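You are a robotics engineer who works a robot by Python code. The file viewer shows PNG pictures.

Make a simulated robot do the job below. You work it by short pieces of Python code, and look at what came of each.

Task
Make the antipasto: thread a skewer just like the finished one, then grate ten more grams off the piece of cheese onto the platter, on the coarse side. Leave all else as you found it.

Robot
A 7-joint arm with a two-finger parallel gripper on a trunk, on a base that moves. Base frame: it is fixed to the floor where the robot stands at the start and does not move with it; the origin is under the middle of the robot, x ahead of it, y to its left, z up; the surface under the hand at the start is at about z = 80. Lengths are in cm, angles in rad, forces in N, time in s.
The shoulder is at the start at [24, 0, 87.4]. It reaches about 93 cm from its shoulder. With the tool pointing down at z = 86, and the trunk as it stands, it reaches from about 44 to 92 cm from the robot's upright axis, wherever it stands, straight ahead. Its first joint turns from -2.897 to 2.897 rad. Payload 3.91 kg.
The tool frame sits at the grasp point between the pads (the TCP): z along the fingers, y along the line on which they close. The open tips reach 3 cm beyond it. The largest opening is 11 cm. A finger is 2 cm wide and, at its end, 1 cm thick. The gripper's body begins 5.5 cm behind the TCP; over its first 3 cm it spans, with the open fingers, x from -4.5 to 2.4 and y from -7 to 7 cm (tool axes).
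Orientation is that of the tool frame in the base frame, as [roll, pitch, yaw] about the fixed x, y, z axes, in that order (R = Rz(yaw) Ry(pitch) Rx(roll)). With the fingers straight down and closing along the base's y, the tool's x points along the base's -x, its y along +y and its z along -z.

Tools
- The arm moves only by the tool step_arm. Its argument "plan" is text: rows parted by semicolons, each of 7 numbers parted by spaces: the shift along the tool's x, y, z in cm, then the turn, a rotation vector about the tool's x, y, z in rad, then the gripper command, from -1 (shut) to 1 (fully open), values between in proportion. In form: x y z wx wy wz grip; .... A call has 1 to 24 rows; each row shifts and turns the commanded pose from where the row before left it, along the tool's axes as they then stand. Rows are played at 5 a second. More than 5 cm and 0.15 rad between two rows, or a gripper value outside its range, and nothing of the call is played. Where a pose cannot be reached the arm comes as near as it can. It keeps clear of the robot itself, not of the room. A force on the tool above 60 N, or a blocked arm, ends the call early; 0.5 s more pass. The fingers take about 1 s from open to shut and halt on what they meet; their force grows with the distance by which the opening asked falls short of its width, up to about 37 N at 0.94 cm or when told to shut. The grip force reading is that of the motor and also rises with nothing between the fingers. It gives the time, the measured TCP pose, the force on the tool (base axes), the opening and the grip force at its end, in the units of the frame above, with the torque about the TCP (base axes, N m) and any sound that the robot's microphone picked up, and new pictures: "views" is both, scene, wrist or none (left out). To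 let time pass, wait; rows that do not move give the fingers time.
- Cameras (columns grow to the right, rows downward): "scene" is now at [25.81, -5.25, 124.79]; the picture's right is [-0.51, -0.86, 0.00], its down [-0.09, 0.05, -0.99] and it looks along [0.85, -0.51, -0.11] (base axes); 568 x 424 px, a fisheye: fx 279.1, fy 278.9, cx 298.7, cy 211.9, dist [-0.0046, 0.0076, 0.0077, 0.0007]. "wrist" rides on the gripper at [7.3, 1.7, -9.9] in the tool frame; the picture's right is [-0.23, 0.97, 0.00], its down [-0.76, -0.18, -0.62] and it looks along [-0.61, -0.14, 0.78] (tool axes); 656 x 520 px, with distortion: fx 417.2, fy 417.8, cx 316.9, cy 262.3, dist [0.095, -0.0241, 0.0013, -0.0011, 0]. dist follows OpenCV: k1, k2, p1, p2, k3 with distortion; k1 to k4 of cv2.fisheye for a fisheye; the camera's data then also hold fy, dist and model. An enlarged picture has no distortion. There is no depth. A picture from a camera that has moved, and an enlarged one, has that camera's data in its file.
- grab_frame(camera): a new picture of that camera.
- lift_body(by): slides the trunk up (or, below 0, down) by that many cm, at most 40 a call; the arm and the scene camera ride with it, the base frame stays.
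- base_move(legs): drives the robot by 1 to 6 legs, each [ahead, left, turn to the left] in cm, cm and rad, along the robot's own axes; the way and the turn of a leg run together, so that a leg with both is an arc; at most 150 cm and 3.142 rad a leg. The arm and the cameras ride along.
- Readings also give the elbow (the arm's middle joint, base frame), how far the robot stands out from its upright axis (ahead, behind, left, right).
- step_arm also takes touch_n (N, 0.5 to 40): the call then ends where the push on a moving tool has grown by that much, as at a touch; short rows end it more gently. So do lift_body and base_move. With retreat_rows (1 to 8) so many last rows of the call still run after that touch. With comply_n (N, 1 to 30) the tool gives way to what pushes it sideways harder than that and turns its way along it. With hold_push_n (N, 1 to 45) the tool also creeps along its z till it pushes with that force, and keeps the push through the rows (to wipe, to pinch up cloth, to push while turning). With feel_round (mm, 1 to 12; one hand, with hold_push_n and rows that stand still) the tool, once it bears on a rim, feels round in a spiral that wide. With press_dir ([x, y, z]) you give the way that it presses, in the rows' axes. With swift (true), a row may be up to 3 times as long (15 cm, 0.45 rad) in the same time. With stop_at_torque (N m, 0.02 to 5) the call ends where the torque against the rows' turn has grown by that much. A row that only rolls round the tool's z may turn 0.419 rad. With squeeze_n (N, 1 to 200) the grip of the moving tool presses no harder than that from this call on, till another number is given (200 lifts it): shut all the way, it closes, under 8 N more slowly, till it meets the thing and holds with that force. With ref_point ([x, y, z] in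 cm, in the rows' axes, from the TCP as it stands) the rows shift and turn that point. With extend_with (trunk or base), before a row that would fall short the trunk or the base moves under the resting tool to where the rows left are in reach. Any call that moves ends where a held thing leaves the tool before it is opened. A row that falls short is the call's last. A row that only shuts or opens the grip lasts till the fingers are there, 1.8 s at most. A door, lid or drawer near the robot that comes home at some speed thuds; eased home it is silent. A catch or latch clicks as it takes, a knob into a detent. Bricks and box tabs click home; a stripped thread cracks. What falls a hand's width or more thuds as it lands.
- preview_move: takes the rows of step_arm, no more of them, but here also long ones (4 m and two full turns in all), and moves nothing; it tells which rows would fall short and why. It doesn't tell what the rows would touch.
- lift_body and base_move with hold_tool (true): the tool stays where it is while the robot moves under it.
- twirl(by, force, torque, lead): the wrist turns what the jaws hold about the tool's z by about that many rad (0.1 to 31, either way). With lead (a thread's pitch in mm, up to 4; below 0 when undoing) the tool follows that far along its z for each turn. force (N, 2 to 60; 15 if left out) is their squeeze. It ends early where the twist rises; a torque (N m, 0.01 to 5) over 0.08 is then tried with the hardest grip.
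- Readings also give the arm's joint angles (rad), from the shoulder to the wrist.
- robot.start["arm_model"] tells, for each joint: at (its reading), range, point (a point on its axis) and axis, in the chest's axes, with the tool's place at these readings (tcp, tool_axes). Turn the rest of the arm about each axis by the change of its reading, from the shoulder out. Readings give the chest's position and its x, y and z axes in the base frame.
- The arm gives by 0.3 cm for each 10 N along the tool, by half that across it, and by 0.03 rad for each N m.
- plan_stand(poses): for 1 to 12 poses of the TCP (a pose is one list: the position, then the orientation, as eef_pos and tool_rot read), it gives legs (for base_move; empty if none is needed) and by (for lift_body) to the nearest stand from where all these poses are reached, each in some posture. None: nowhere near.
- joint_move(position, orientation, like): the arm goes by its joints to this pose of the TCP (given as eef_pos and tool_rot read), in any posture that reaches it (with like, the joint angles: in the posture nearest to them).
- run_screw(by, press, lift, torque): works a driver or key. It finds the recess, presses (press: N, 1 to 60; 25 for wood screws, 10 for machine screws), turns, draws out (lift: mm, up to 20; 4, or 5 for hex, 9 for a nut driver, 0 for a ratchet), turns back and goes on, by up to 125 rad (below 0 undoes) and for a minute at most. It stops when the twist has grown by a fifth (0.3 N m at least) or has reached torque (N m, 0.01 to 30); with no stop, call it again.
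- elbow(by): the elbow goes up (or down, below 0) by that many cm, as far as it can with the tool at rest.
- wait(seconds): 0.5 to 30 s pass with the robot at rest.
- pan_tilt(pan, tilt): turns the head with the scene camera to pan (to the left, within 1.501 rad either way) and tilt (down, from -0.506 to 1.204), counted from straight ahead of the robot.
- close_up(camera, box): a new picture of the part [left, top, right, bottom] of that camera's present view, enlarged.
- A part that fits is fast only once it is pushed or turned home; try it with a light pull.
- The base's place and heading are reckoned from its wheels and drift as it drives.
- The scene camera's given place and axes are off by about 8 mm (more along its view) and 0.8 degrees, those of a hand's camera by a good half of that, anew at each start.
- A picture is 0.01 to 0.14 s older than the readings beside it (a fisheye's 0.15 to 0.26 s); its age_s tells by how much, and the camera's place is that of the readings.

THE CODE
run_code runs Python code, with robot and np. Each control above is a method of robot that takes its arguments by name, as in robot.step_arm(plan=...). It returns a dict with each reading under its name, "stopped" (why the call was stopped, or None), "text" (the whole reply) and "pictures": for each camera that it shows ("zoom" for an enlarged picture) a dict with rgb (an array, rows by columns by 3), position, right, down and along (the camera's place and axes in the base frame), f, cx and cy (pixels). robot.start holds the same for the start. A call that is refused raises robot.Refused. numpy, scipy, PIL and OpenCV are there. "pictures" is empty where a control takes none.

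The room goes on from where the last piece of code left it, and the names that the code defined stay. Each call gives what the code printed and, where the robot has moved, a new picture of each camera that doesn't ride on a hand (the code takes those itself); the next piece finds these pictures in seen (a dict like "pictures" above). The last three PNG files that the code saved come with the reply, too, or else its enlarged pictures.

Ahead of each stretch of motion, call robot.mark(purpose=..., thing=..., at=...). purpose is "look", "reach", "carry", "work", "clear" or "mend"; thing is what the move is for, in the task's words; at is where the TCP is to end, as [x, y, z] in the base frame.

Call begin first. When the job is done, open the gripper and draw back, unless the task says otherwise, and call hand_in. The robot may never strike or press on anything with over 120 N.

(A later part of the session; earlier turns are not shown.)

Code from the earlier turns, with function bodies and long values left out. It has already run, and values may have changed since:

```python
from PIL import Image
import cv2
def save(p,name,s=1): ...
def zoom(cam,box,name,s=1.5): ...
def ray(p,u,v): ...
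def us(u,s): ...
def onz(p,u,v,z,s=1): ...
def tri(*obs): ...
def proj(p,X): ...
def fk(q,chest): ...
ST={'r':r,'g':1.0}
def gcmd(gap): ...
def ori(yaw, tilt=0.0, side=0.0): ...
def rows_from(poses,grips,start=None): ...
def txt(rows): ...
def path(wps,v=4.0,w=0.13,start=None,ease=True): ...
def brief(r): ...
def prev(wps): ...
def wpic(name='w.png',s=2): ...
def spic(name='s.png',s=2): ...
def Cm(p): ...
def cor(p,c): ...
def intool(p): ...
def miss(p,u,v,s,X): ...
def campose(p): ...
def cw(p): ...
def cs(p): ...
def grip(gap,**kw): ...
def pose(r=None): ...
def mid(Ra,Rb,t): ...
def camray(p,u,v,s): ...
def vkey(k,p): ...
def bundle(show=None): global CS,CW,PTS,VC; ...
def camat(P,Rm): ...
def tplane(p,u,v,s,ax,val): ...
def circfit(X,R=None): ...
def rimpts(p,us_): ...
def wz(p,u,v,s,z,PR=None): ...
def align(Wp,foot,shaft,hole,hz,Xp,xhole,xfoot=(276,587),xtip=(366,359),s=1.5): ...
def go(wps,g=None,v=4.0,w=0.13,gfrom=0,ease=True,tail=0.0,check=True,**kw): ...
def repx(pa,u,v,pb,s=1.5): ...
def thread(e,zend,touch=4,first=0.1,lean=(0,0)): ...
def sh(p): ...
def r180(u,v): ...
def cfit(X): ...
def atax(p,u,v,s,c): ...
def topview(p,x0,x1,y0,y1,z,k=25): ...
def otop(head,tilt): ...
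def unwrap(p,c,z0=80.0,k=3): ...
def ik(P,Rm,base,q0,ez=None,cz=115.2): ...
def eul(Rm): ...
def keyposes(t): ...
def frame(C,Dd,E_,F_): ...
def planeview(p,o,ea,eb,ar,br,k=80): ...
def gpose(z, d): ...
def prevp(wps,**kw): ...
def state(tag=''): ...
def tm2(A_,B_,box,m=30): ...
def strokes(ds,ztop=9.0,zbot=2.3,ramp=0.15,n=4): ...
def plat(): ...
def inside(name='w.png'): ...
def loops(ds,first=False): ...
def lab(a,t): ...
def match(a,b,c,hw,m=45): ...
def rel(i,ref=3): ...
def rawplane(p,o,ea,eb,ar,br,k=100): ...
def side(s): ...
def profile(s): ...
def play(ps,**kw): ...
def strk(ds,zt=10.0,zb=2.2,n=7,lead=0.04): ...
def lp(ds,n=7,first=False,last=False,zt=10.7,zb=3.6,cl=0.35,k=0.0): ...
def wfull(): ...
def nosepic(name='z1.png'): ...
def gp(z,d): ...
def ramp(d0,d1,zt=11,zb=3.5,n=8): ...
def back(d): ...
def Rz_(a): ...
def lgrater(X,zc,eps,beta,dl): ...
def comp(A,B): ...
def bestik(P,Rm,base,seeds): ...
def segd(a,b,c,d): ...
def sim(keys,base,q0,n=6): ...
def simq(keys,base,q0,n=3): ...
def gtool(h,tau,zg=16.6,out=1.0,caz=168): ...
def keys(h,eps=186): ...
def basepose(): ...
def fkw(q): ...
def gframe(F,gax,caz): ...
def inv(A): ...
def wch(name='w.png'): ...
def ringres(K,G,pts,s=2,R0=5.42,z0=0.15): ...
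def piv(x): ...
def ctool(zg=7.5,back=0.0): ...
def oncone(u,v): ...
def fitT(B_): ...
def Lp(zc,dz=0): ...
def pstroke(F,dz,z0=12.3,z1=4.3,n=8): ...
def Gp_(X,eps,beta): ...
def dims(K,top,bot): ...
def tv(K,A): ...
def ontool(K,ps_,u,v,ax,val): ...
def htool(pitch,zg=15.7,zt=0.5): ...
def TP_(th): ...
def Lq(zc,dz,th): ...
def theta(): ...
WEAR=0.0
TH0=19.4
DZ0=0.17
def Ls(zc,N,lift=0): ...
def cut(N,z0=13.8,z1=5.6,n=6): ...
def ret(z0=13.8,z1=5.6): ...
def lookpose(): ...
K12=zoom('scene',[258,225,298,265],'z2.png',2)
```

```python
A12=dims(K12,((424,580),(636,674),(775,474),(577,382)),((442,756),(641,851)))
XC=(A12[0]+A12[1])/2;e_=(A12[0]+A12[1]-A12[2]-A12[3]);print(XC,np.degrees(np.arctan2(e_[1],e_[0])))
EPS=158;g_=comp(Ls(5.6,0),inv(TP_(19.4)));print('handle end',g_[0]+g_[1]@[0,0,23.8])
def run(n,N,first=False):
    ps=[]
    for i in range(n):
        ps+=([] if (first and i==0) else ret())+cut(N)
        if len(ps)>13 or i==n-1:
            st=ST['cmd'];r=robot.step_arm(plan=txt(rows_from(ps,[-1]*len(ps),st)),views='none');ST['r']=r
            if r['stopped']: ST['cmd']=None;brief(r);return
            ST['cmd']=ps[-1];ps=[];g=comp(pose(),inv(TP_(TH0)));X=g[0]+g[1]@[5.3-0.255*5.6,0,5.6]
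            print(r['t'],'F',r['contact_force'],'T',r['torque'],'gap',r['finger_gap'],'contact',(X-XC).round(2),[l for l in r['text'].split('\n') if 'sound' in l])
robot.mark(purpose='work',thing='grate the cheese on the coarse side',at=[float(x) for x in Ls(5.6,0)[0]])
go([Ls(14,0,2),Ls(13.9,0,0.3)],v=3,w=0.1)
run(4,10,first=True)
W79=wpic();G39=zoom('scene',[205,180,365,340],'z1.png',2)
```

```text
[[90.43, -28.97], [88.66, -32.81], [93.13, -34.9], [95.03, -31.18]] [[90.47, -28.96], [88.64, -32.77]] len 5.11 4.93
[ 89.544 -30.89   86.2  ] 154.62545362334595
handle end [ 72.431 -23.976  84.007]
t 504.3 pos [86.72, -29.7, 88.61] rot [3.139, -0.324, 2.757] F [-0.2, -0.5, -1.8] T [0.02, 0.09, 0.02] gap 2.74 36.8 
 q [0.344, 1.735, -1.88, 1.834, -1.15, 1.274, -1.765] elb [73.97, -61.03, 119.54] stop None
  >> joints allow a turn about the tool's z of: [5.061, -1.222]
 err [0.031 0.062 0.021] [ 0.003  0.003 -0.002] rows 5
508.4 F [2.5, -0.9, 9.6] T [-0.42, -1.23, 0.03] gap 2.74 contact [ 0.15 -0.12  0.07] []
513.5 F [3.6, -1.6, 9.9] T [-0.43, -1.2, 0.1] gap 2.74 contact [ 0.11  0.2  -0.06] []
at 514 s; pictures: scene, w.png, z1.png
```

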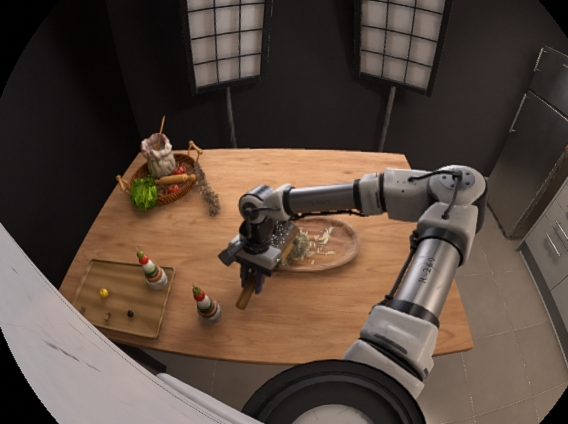

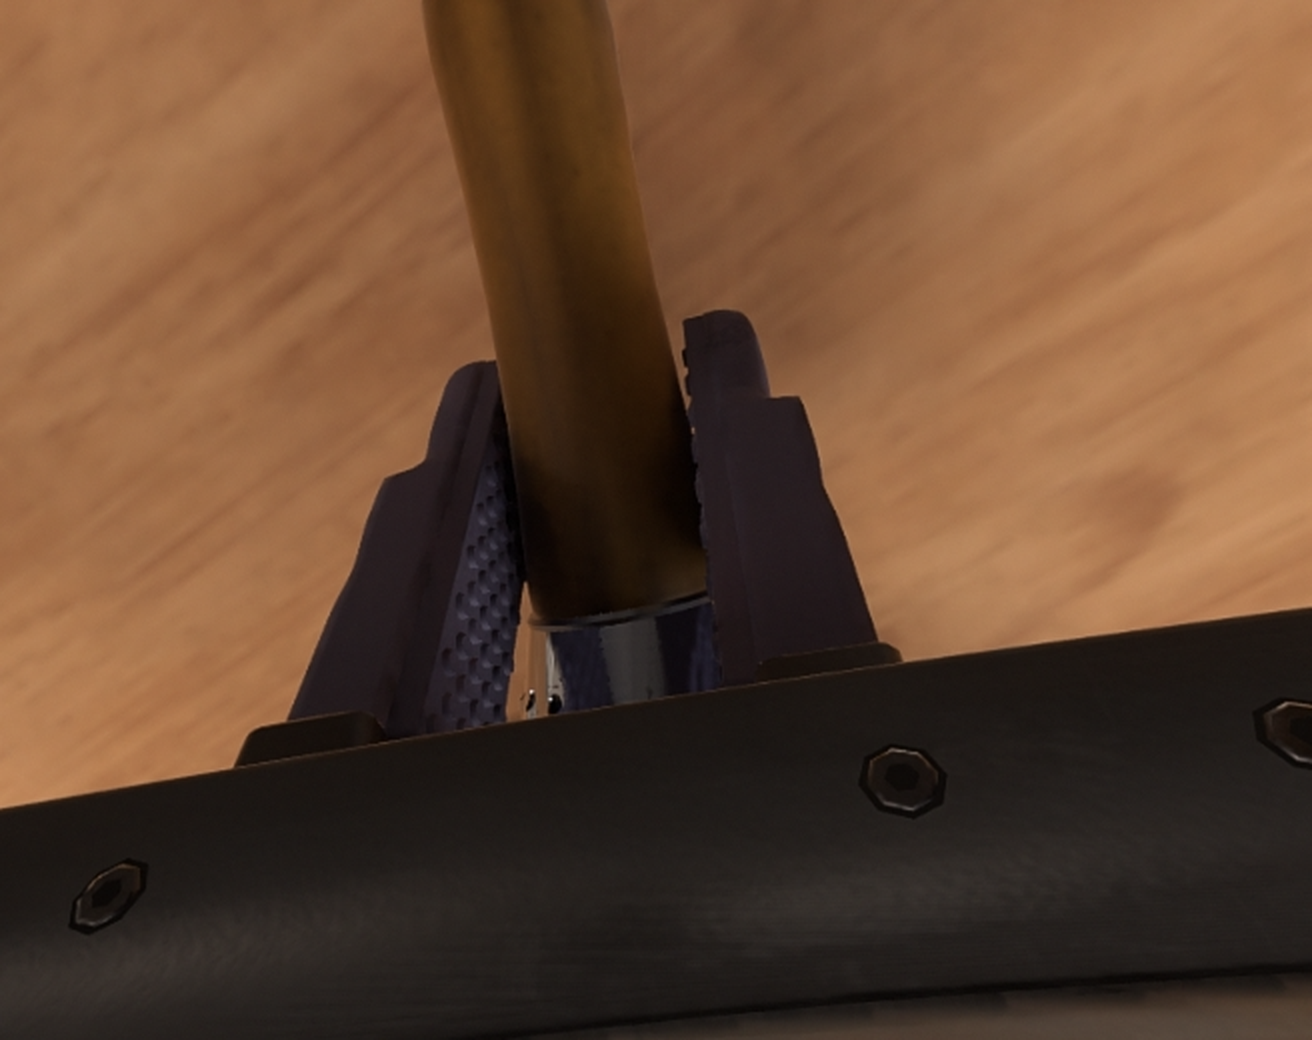

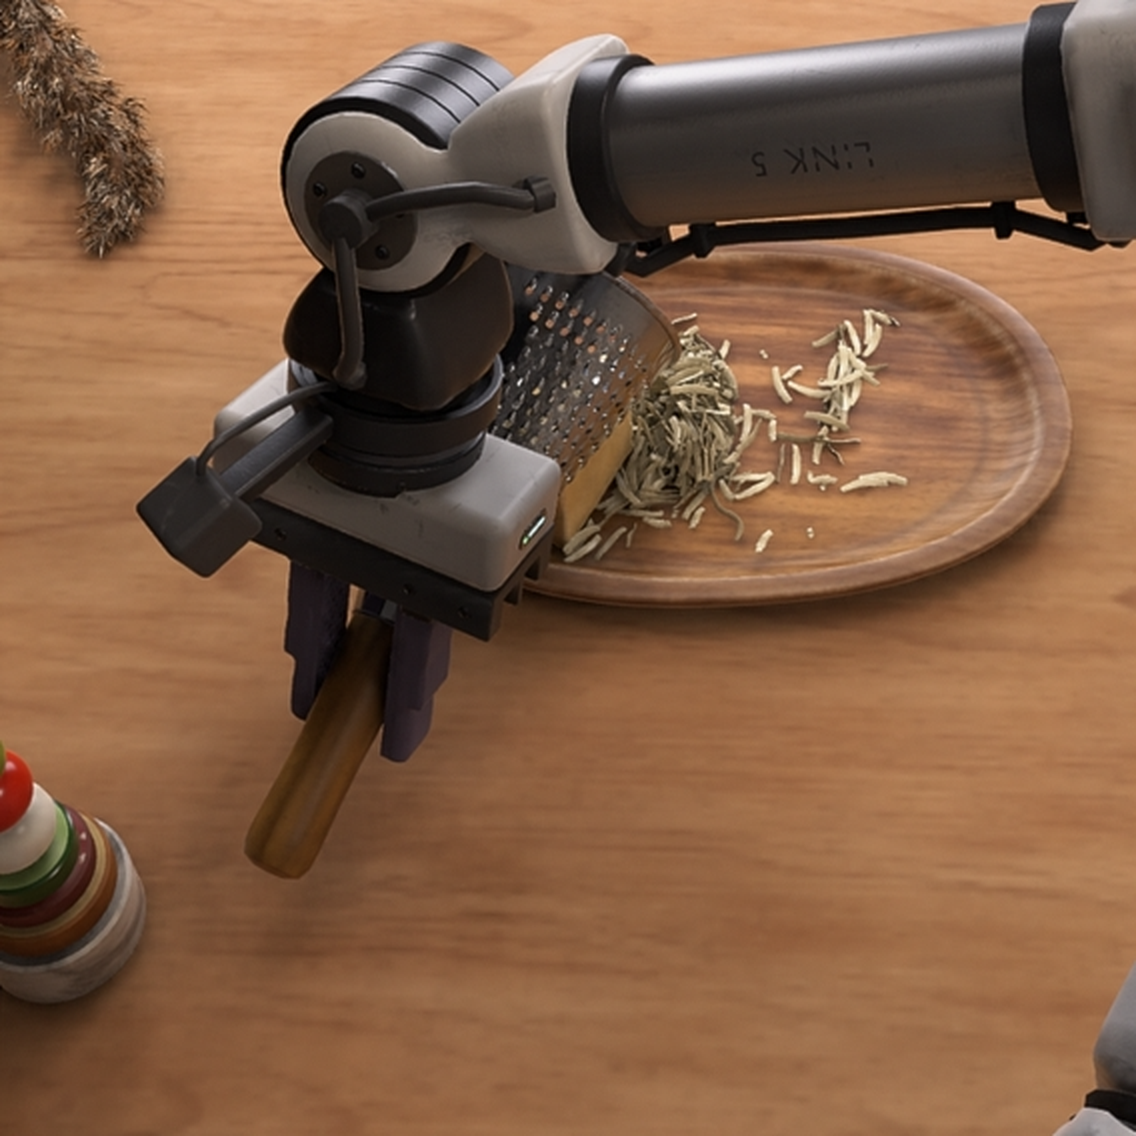

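```python
def look():
    global EPS
    e0=EPS;EPS=170;E=Ls(14,0,3.5);EPS=e0;E=(E[0]+[5,4.5,0],E[1])
    robot.mark(purpose='look',thing='piece of cheese',at=[float(x) for x in E[0]])
    play([Ls(5.6,0,0.5)]+path([Ls(8,0,3),E],start=Ls(5.6,0,0.5),v=3.5))
    return zoom('scene',[225,180,365,320],'z1.png',2),zoom('scene',[258,225,298,265],'z2.png',2),wpic()
G40,K13,W80=look()
```

```text
t 515.4 pos [91.47, -25.87, 91.88] rot [3.135, -0.323, 2.971] F [-1.2, -0.4, -0.8] T [0.04, 0.1, 0.0] gap 2.74 37.2 
 q [0.171, 1.73, -1.817, 1.604, -1.11, 1.44, -1.986] elb [77.26, -55.46, 119.7] stop None
  >> joints allow a turn about the tool's z of: [5.236, -1.047]
at 516 s; pictures: scene, z1.png, z2.png, w.png
```

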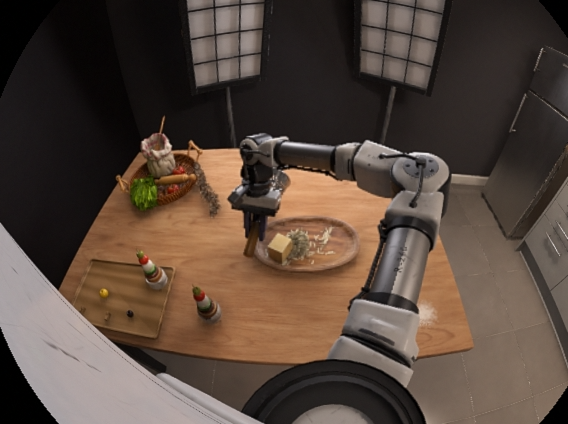

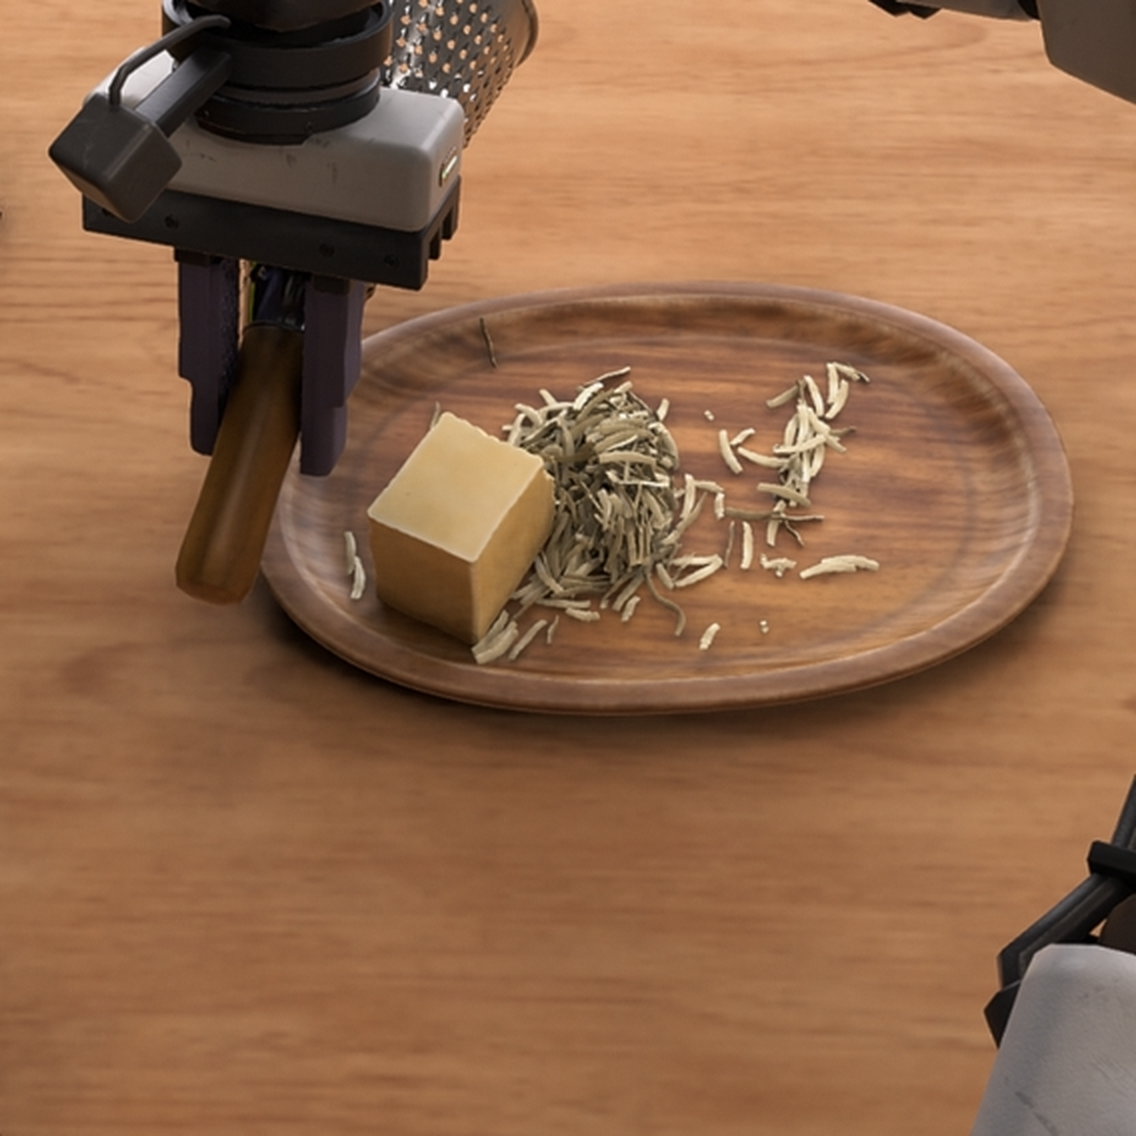

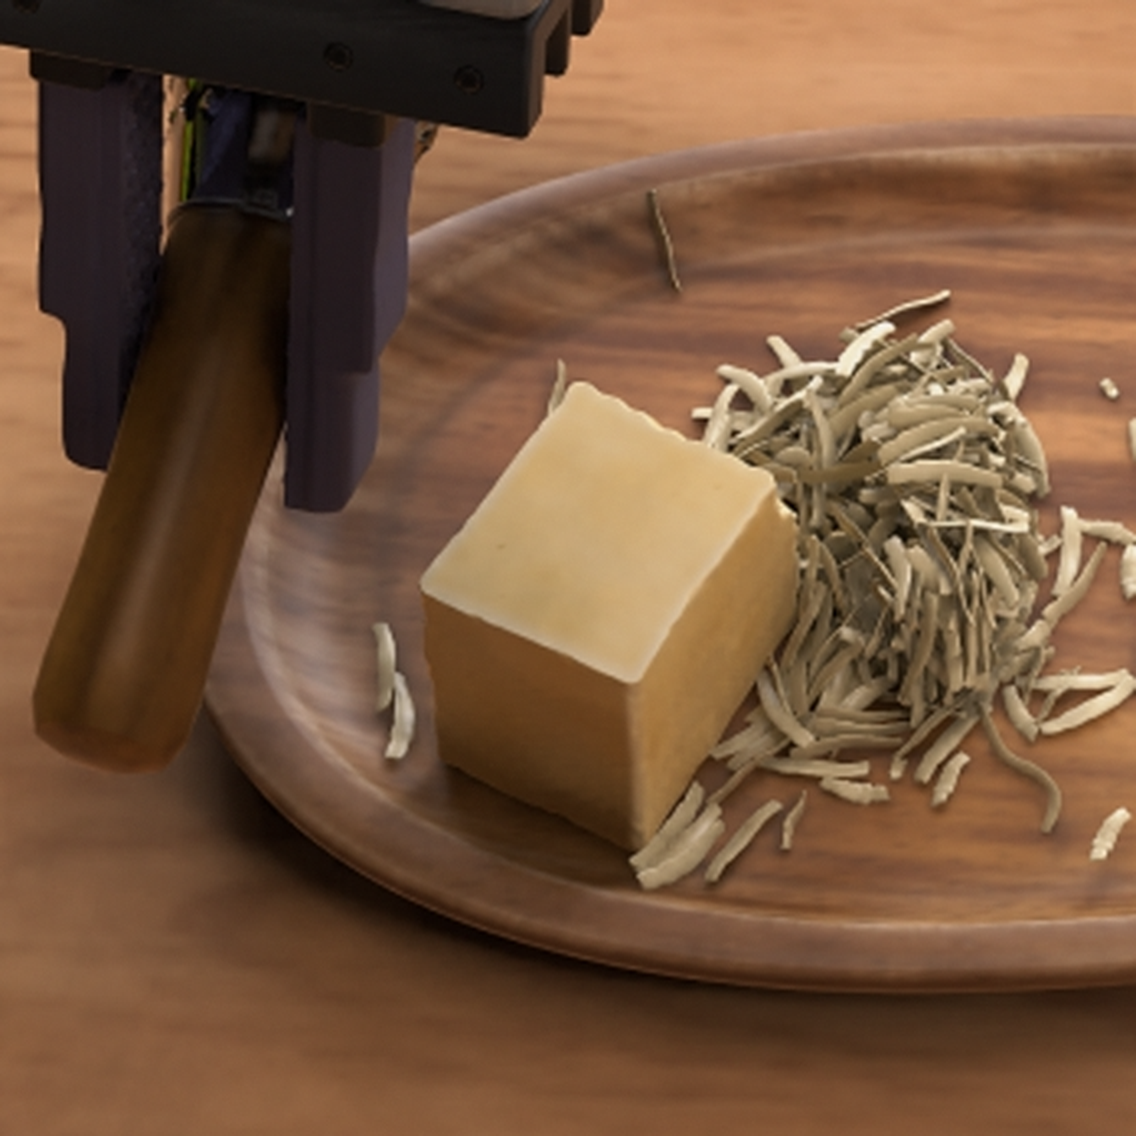

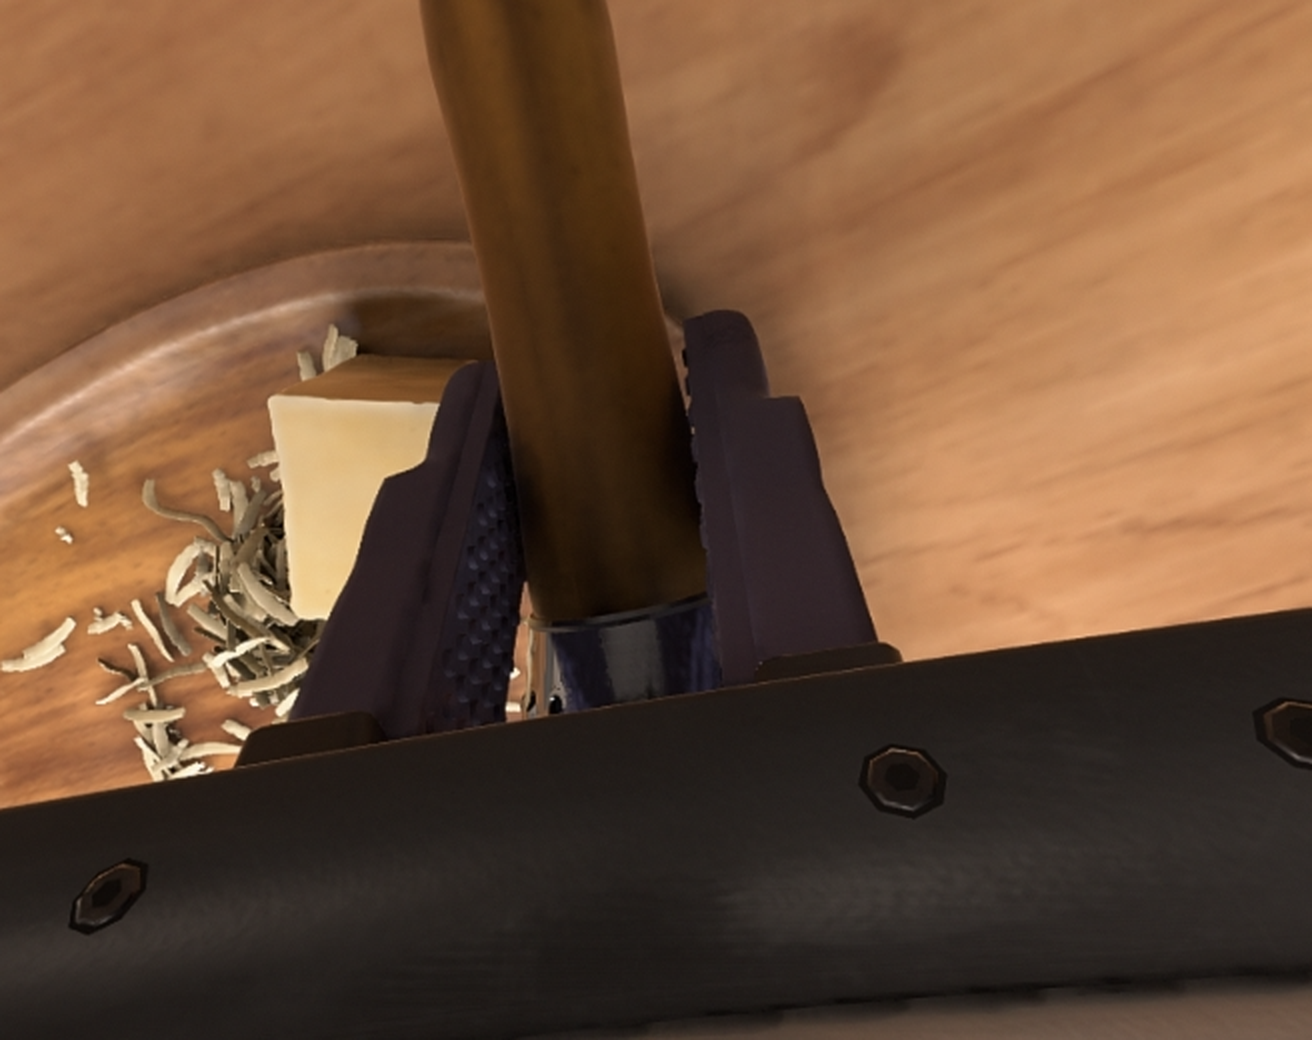

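```python
B12=np.array([onz(cs(K12),u,v,80.85,2) for u,v in ((442,756),(641,851))])
oC=B12.mean(0);ev=B12[0]-B12[1];ev/=np.linalg.norm(ev);eu=np.cross(ev,[0,0,1]);ew=np.array([0,0,1.])
def aligned(K,ref=K12,box=(400,130,540,175)):
    d=np.mean([tm2(ref,K,b) for b in ((315,88,352,152),(420,138,485,170))],0);k=cs(ref).copy()
    k['rgb']=cv2.warpAffine(K['rgb'],np.float32([[1,0,-d[0]],[0,1,-d[1]]]),K['rgb'].shape[1::-1],flags=cv2.INTER_CUBIC);print('shift',d.round(2));return k
def faces(k):
    return np.hstack([planeview(k,oC,-ev,ew,(-2.6,2.6),(-0.5,6),k=75),planeview(k,oC-2.13*ev,eu,ew,(-.5,6.8),(-0.5,6),k=75),planeview(k,oC+2.13*ev,eu,ew,(-.5,5.8),(-0.5,6),k=75)])
Image.fromarray(np.vstack([faces(cs(K12)),faces(aligned(K13))])).save('a.png')
```

```text
shift [-1.43 -0.63]
at 516 s; pictures: a.png
```

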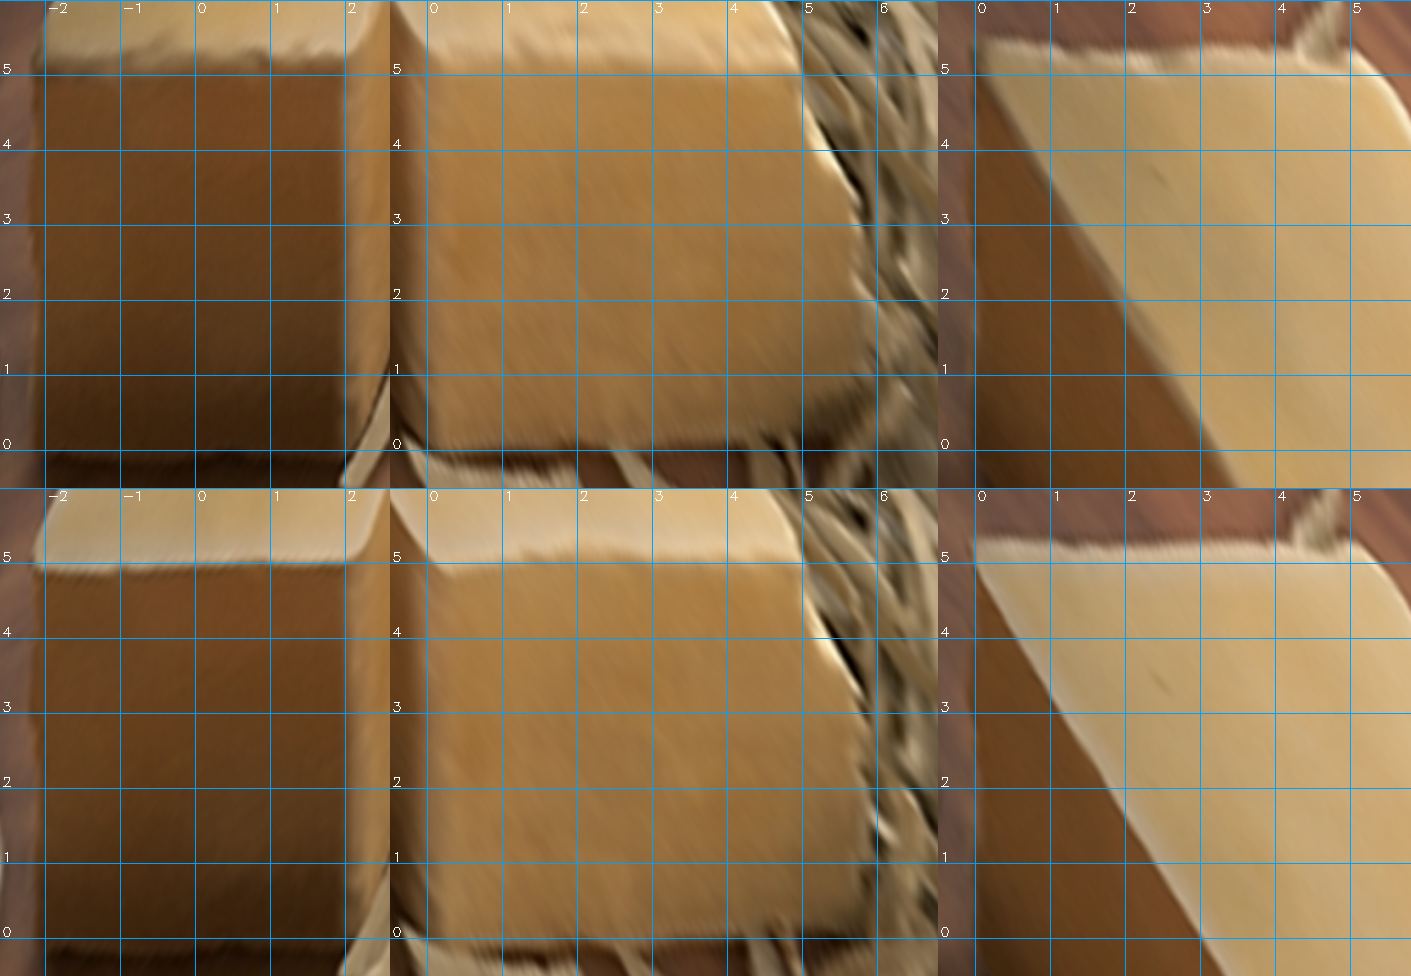

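```python
def wz2(name='w.png'):
    p=robot.close_up(camera='wrist',box=[70,150,290,325])['pictures']['zoom'];Image.fromarray(p['rgb']).resize((1312,1040),Image.LANCZOS).save(name);return p
W80a=wz2('b.png');POSE80=pose()
WEAR=0.1
robot.mark(purpose='work',thing='grate the cheese on the coarse side',at=[float(x) for x in Ls(5.6,0)[0]])
go([Ls(14,0,2),Ls(13.9,0,0.3)],v=3,w=0.1)
run(4,10,first=True)
G41,K14,W81=look();W81a=wz2();POSE81=pose()
Image.fromarray(np.vstack([faces(aligned(K13)),faces(aligned(K14))])).save('a.png')
import os;os.remove('z1.png');Image.fromarray(np.vstack([W80a['rgb'],W81a['rgb']])).save('w.png');os.remove('b.png')
```

```text
t 517.0 pos [86.44, -29.66, 88.35] rot [3.138, -0.318, 2.76] F [0.2, 0.4, -1.7] T [0.03, 0.1, -0.02] gap 2.74 37.2 
 q [0.34, 1.733, -1.885, 1.841, -1.159, 1.269, -1.759] elb [74.01, -61.05, 119.9] stop None
  >> joints allow a turn about the tool's z of: [5.061, -1.222]
 err [-0.177  0.103 -0.104] [ 0.001 -0.002  0.001] rows 4
521.0 F [3.4, -1.2, 9.0] T [-0.46, -1.22, 0.04] gap 2.74 contact [ 0.14 -0.07 -0.06] []
526.1 F [1.2, -1.0, 7.1] T [-0.33, -0.96, -0.04] gap 2.74 contact [-0.13  0.03 -0.19] []
t 528.0 pos [91.48, -26.08, 91.48] rot [-3.14, -0.324, 2.967] F [-0.1, -0.7, -1.9] T [0.01, 0.05, 0.05] gap 2.73 37.2 
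 q [0.171, 1.721, -1.824, 1.602, -1.121, 1.44, -1.986] elb [77.17, -55.7, 119.36] stop None
  >> joints allow a turn about the tool's z of: [5.236, -1.047]
shift [-1.43 -0.63]
shift [-3.38  3.59]
at 528 s; pictures: scene, z2.png, a.png, w.png
```

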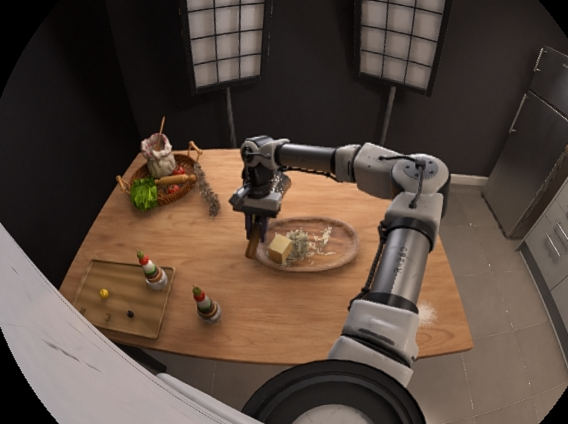

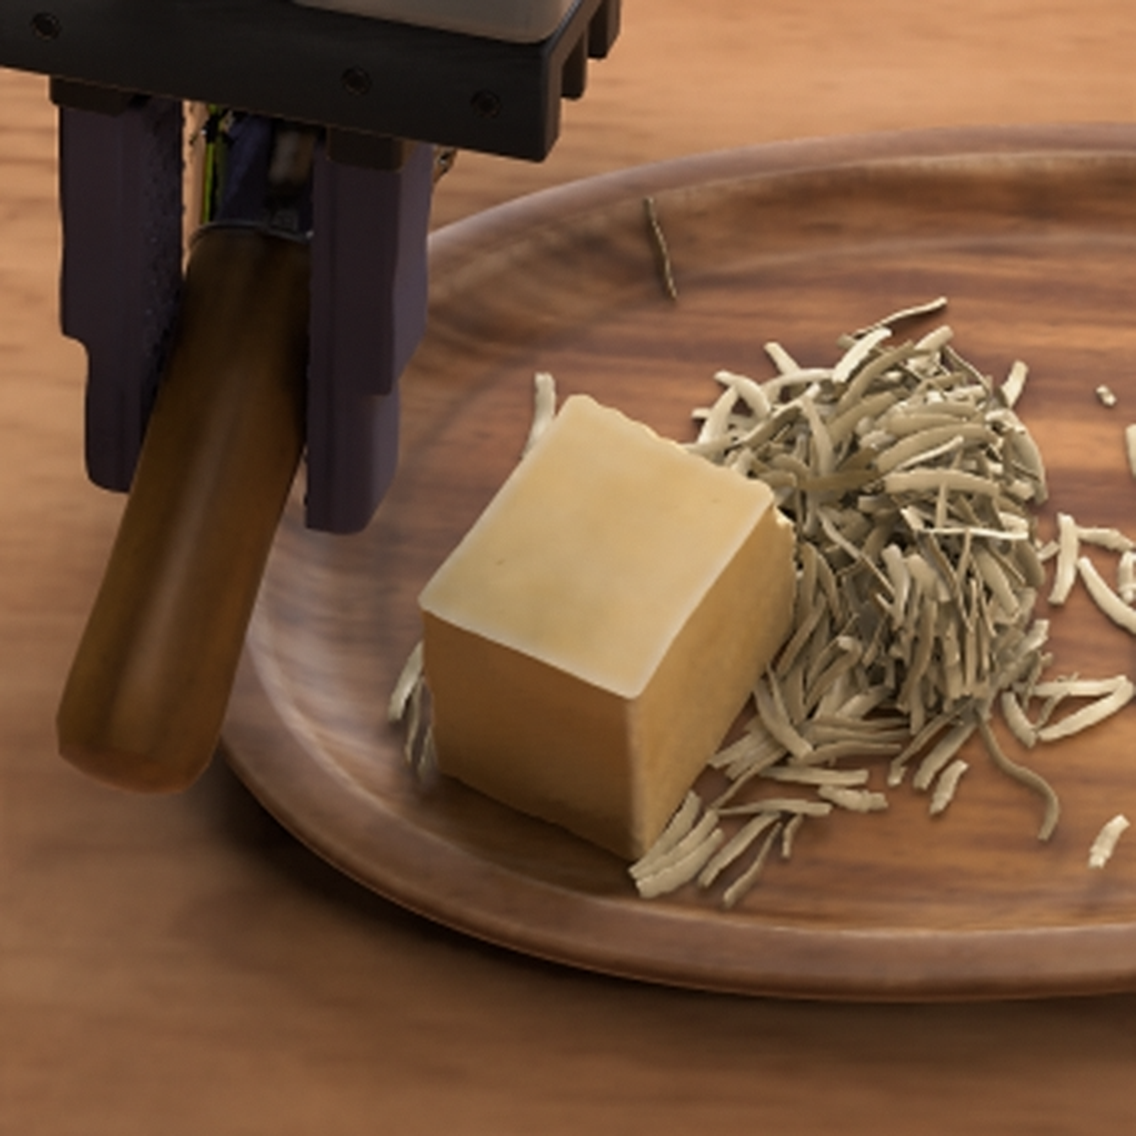

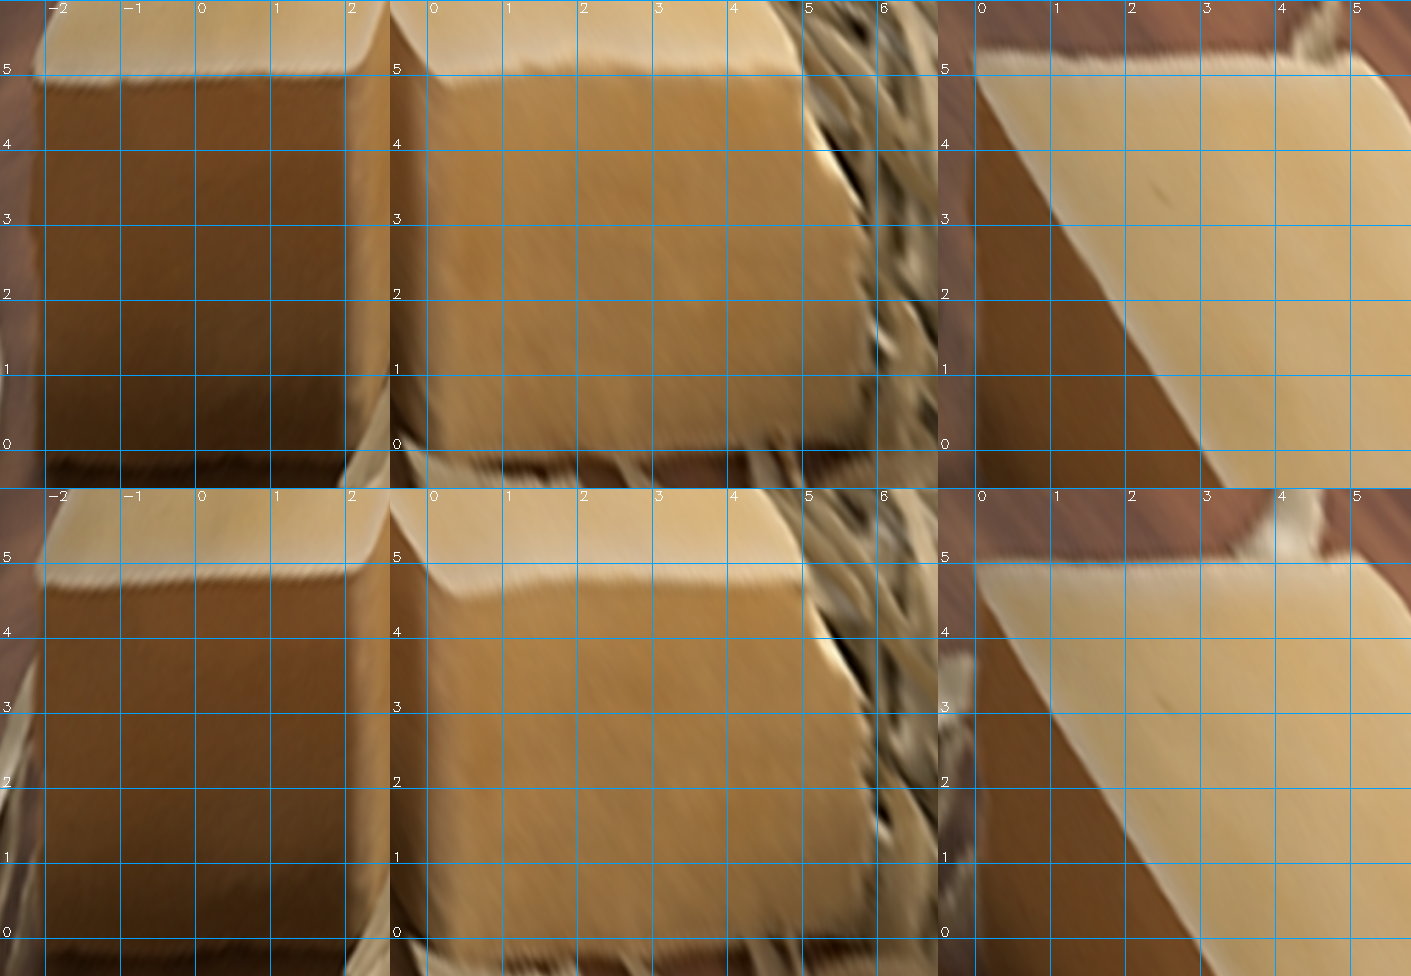

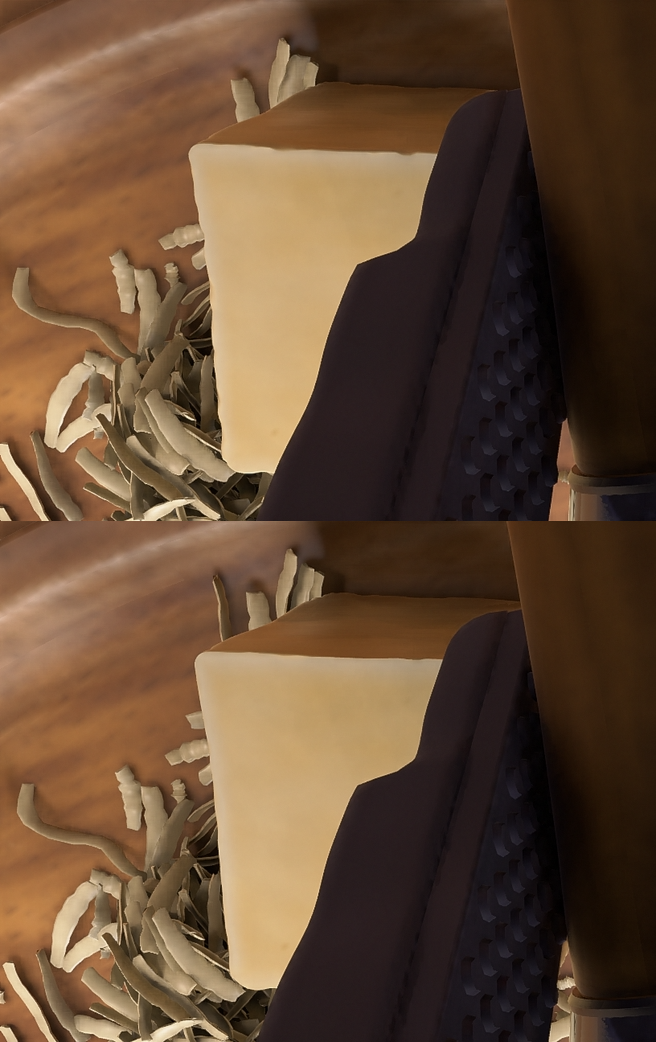

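```python
import inspect
print(pose())
print(ST['r']['text'])
```

```text
(array([ 91.459, -26.168,  91.525]), array([[-0.934,  0.173, -0.313],
       [ 0.165,  0.985,  0.053],
       [ 0.317, -0.002, -0.948]]))
t: 528.0
eef_pos: [91.48, -26.08, 91.48]
tool_rot: [-3.14, -0.324, 2.967]
contact_force: [-0.1, -0.7, -1.9]
torque: [0.01, 0.05, 0.05]
finger_gap: 2.73
finger_force: 37.2
joint angles: [0.171, 1.721, -1.824, 1.602, -1.121, 1.44, -1.986]
elbow: [77.17, -55.7, 119.36]
joints allow a turn about the tool's z of: [5.236, -1.047]
trunk travel left (down, up): [-66.4, 1.8]
robot x, y, heading: [21.94, -32.25, -0.353]
stands out: [74.7, 34.0, 36.4, 34.0]
chest position: [35.19, -37.2, 115.0]
chest axes: [[0.9379, -0.3468, -0.0002], [0.3468, 0.9379, 0.0], [0.0001, -0.0001, 1.0]]
head pan, tilt: [0.4, 0.799]
at 528 s; pictures: none, as the robot has not moved
```

```python
G15=zoom('scene',[225,180,365,320],'z1.png',2);K15=zoom('scene',[258,225,298,265],'z2.png',2);W15=wpic()
```

```text
at 528 s; pictures: z1.png, z2.png, w.png
```

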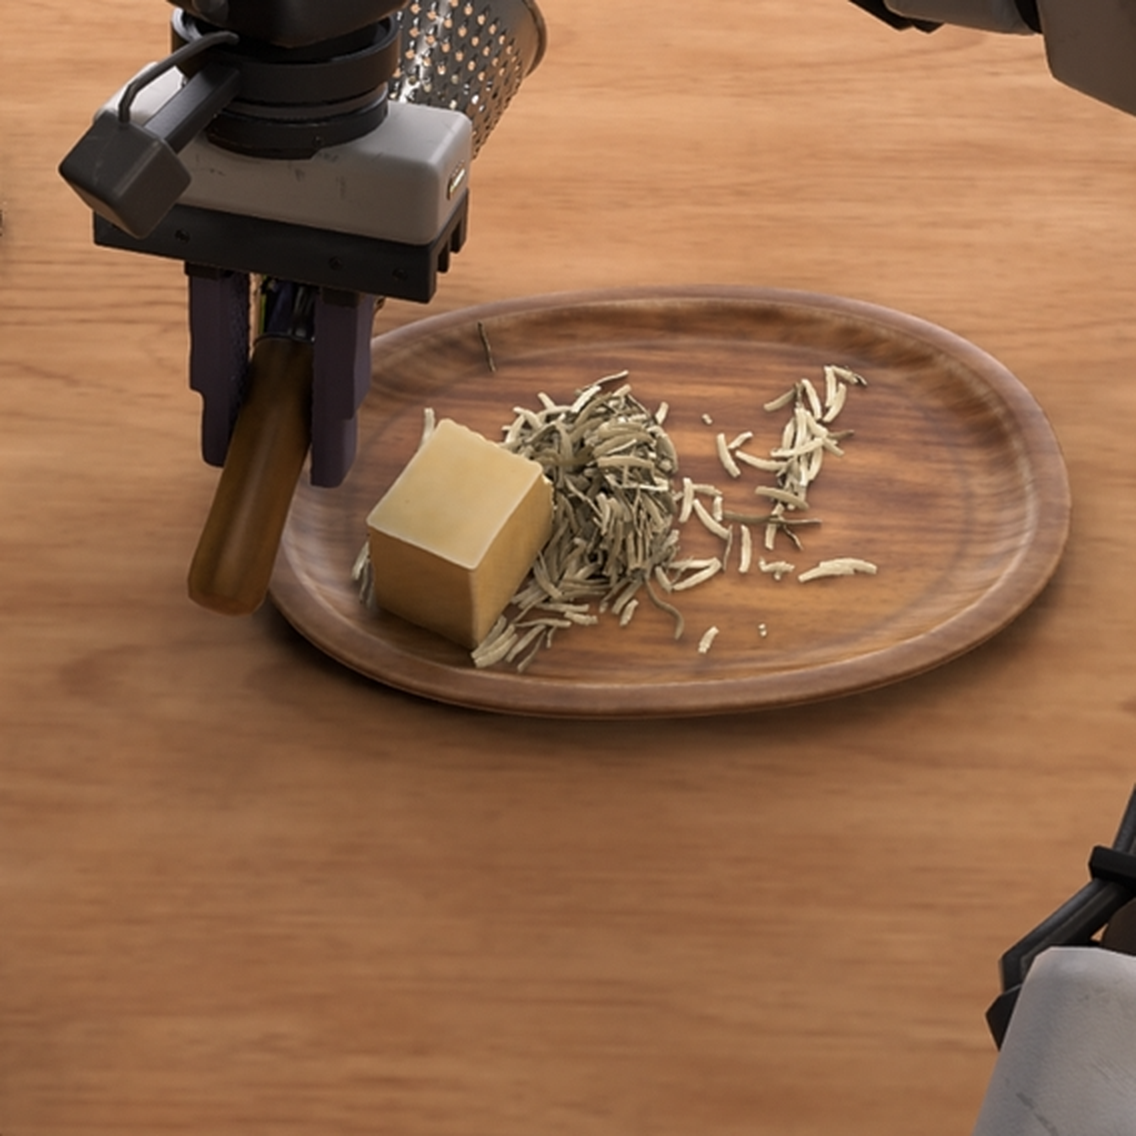

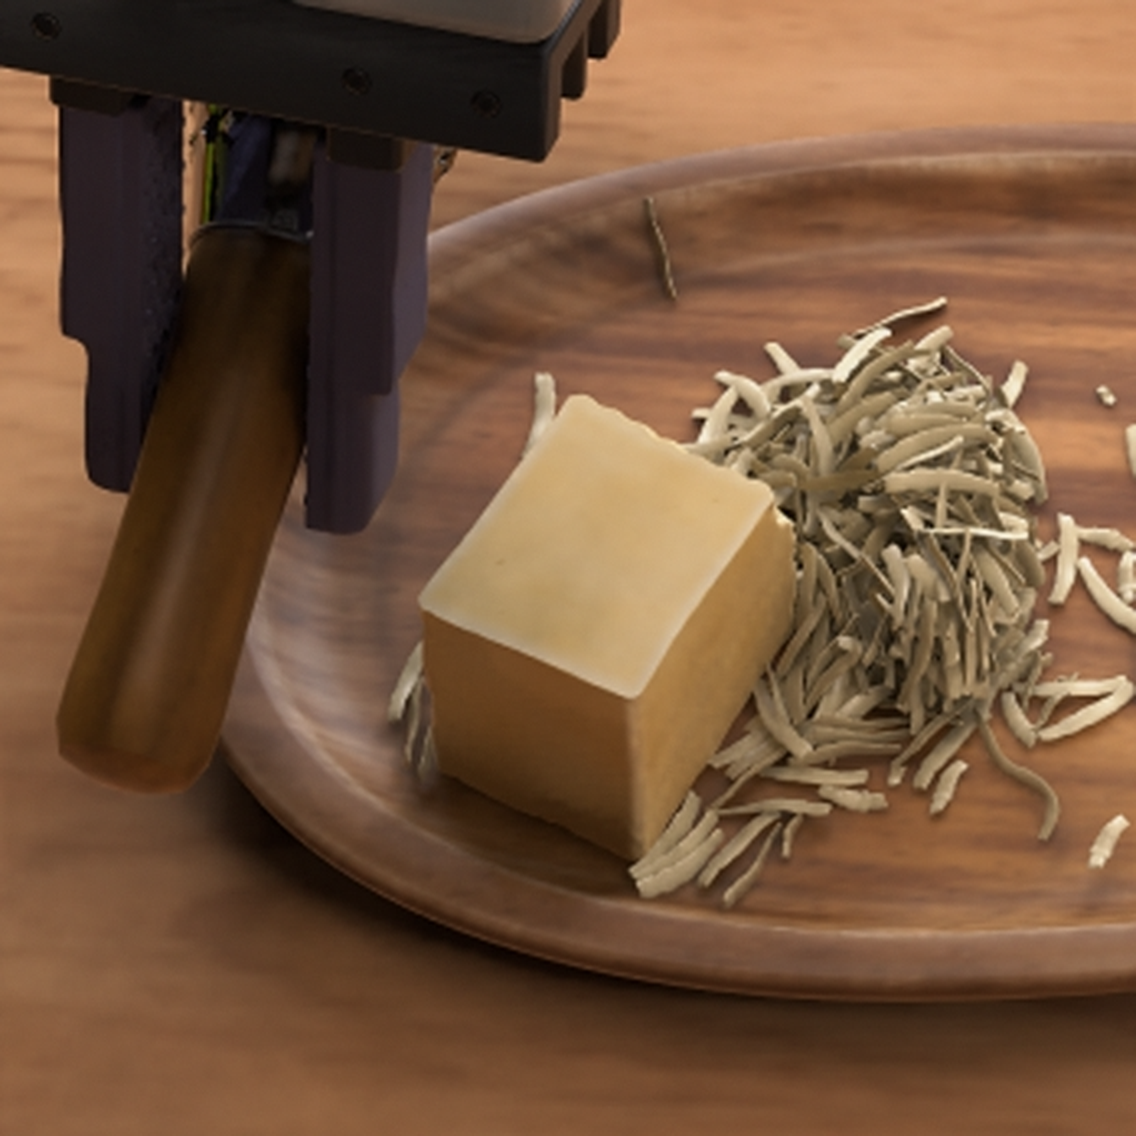

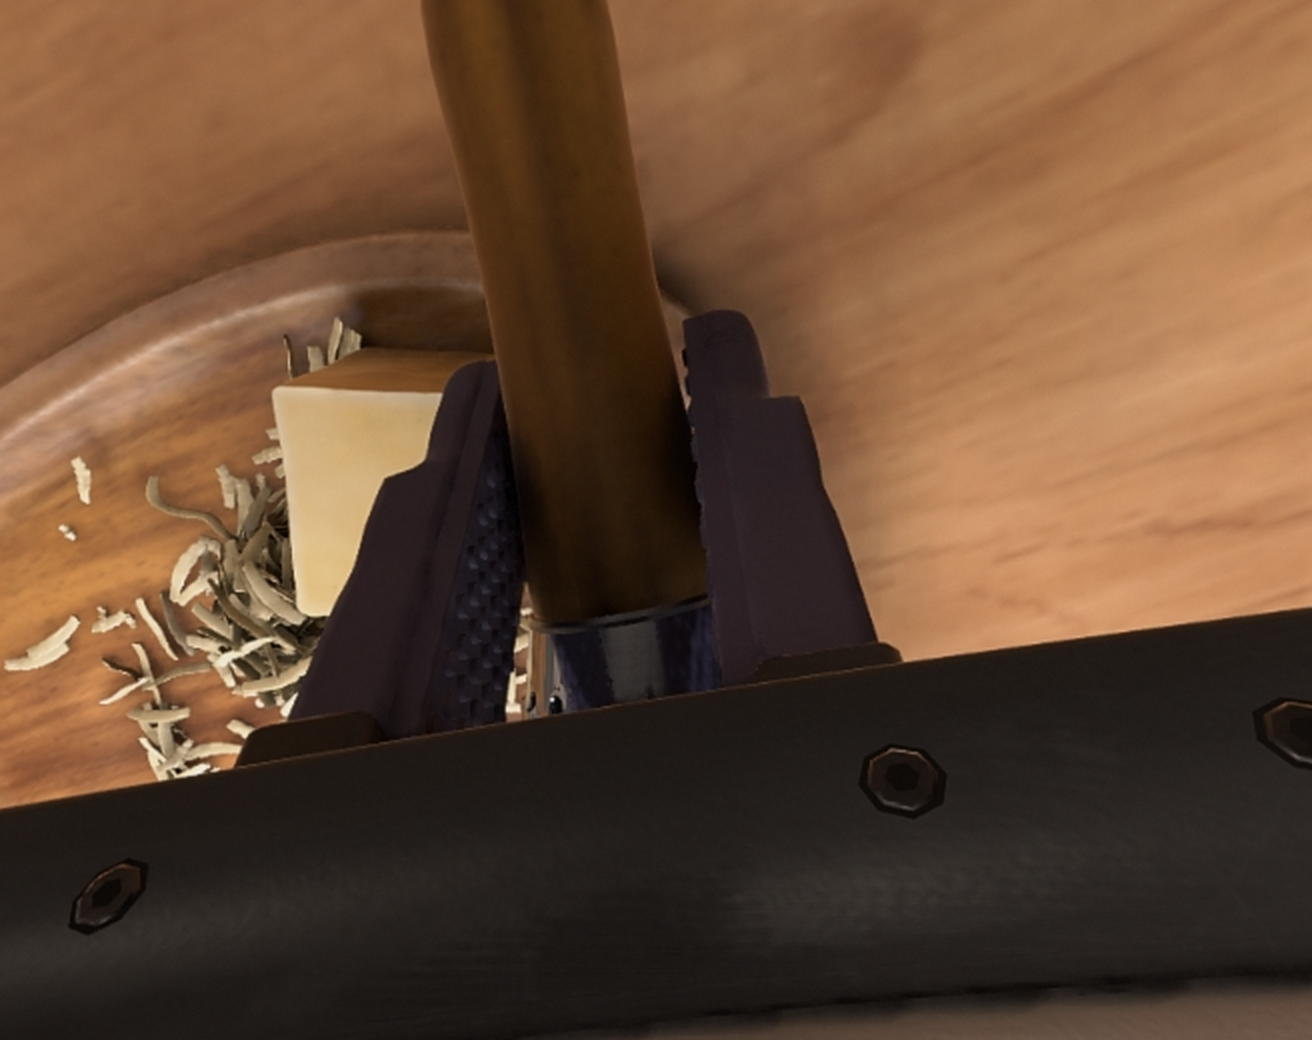

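```python
from PIL import Image
im=np.vstack([faces(cs(K12)),faces(aligned(K13)),faces(aligned(K15))]);Image.fromarray(im).save('a.png')
a=cs(K12)['rgb'];b=aligned(K15)['rgb']
cr=lambda x:cv2.resize(x[160:460,180:420],None,fx=3,fy=3,interpolation=cv2.INTER_CUBIC)
Image.fromarray(np.hstack([cr(a),cr(b)])).save('b.png')
r=robot.wait(seconds=3);print(r['text'])
```

```text
shift [-1.43 -0.63]
shift [-3.38  3.59]
shift [-3.38  3.59]
t: 531.2
eef_pos: [91.45, -26.09, 91.49]
tool_rot: [-3.141, -0.323, 2.965]
contact_force: [0.3, 1.4, -1.4]
mean force: [-0.07, 0.08, -1.7]
torque: [0.05, 0.13, 0.02]
finger_gap: 2.74
finger_force: 37.0
joint angles: [0.173, 1.721, -1.824, 1.606, -1.121, 1.438, -1.984]
elbow: [77.17, -55.7, 119.36]
trunk travel left (down, up): [-66.4, 1.8]
robot x, y, heading: [21.94, -32.25, -0.353]
stands out: [74.6, 34.0, 36.4, 34.0]
chest position: [35.19, -37.19, 115.0]
chest axes: [[0.9379, -0.3468, -0.0001], [0.3468, 0.9379, -0.0001], [0.0001, 0.0, 1.0]]
head pan, tilt: [0.4, 0.799]
at 531 s; pictures: scene, a.png, b.png
```

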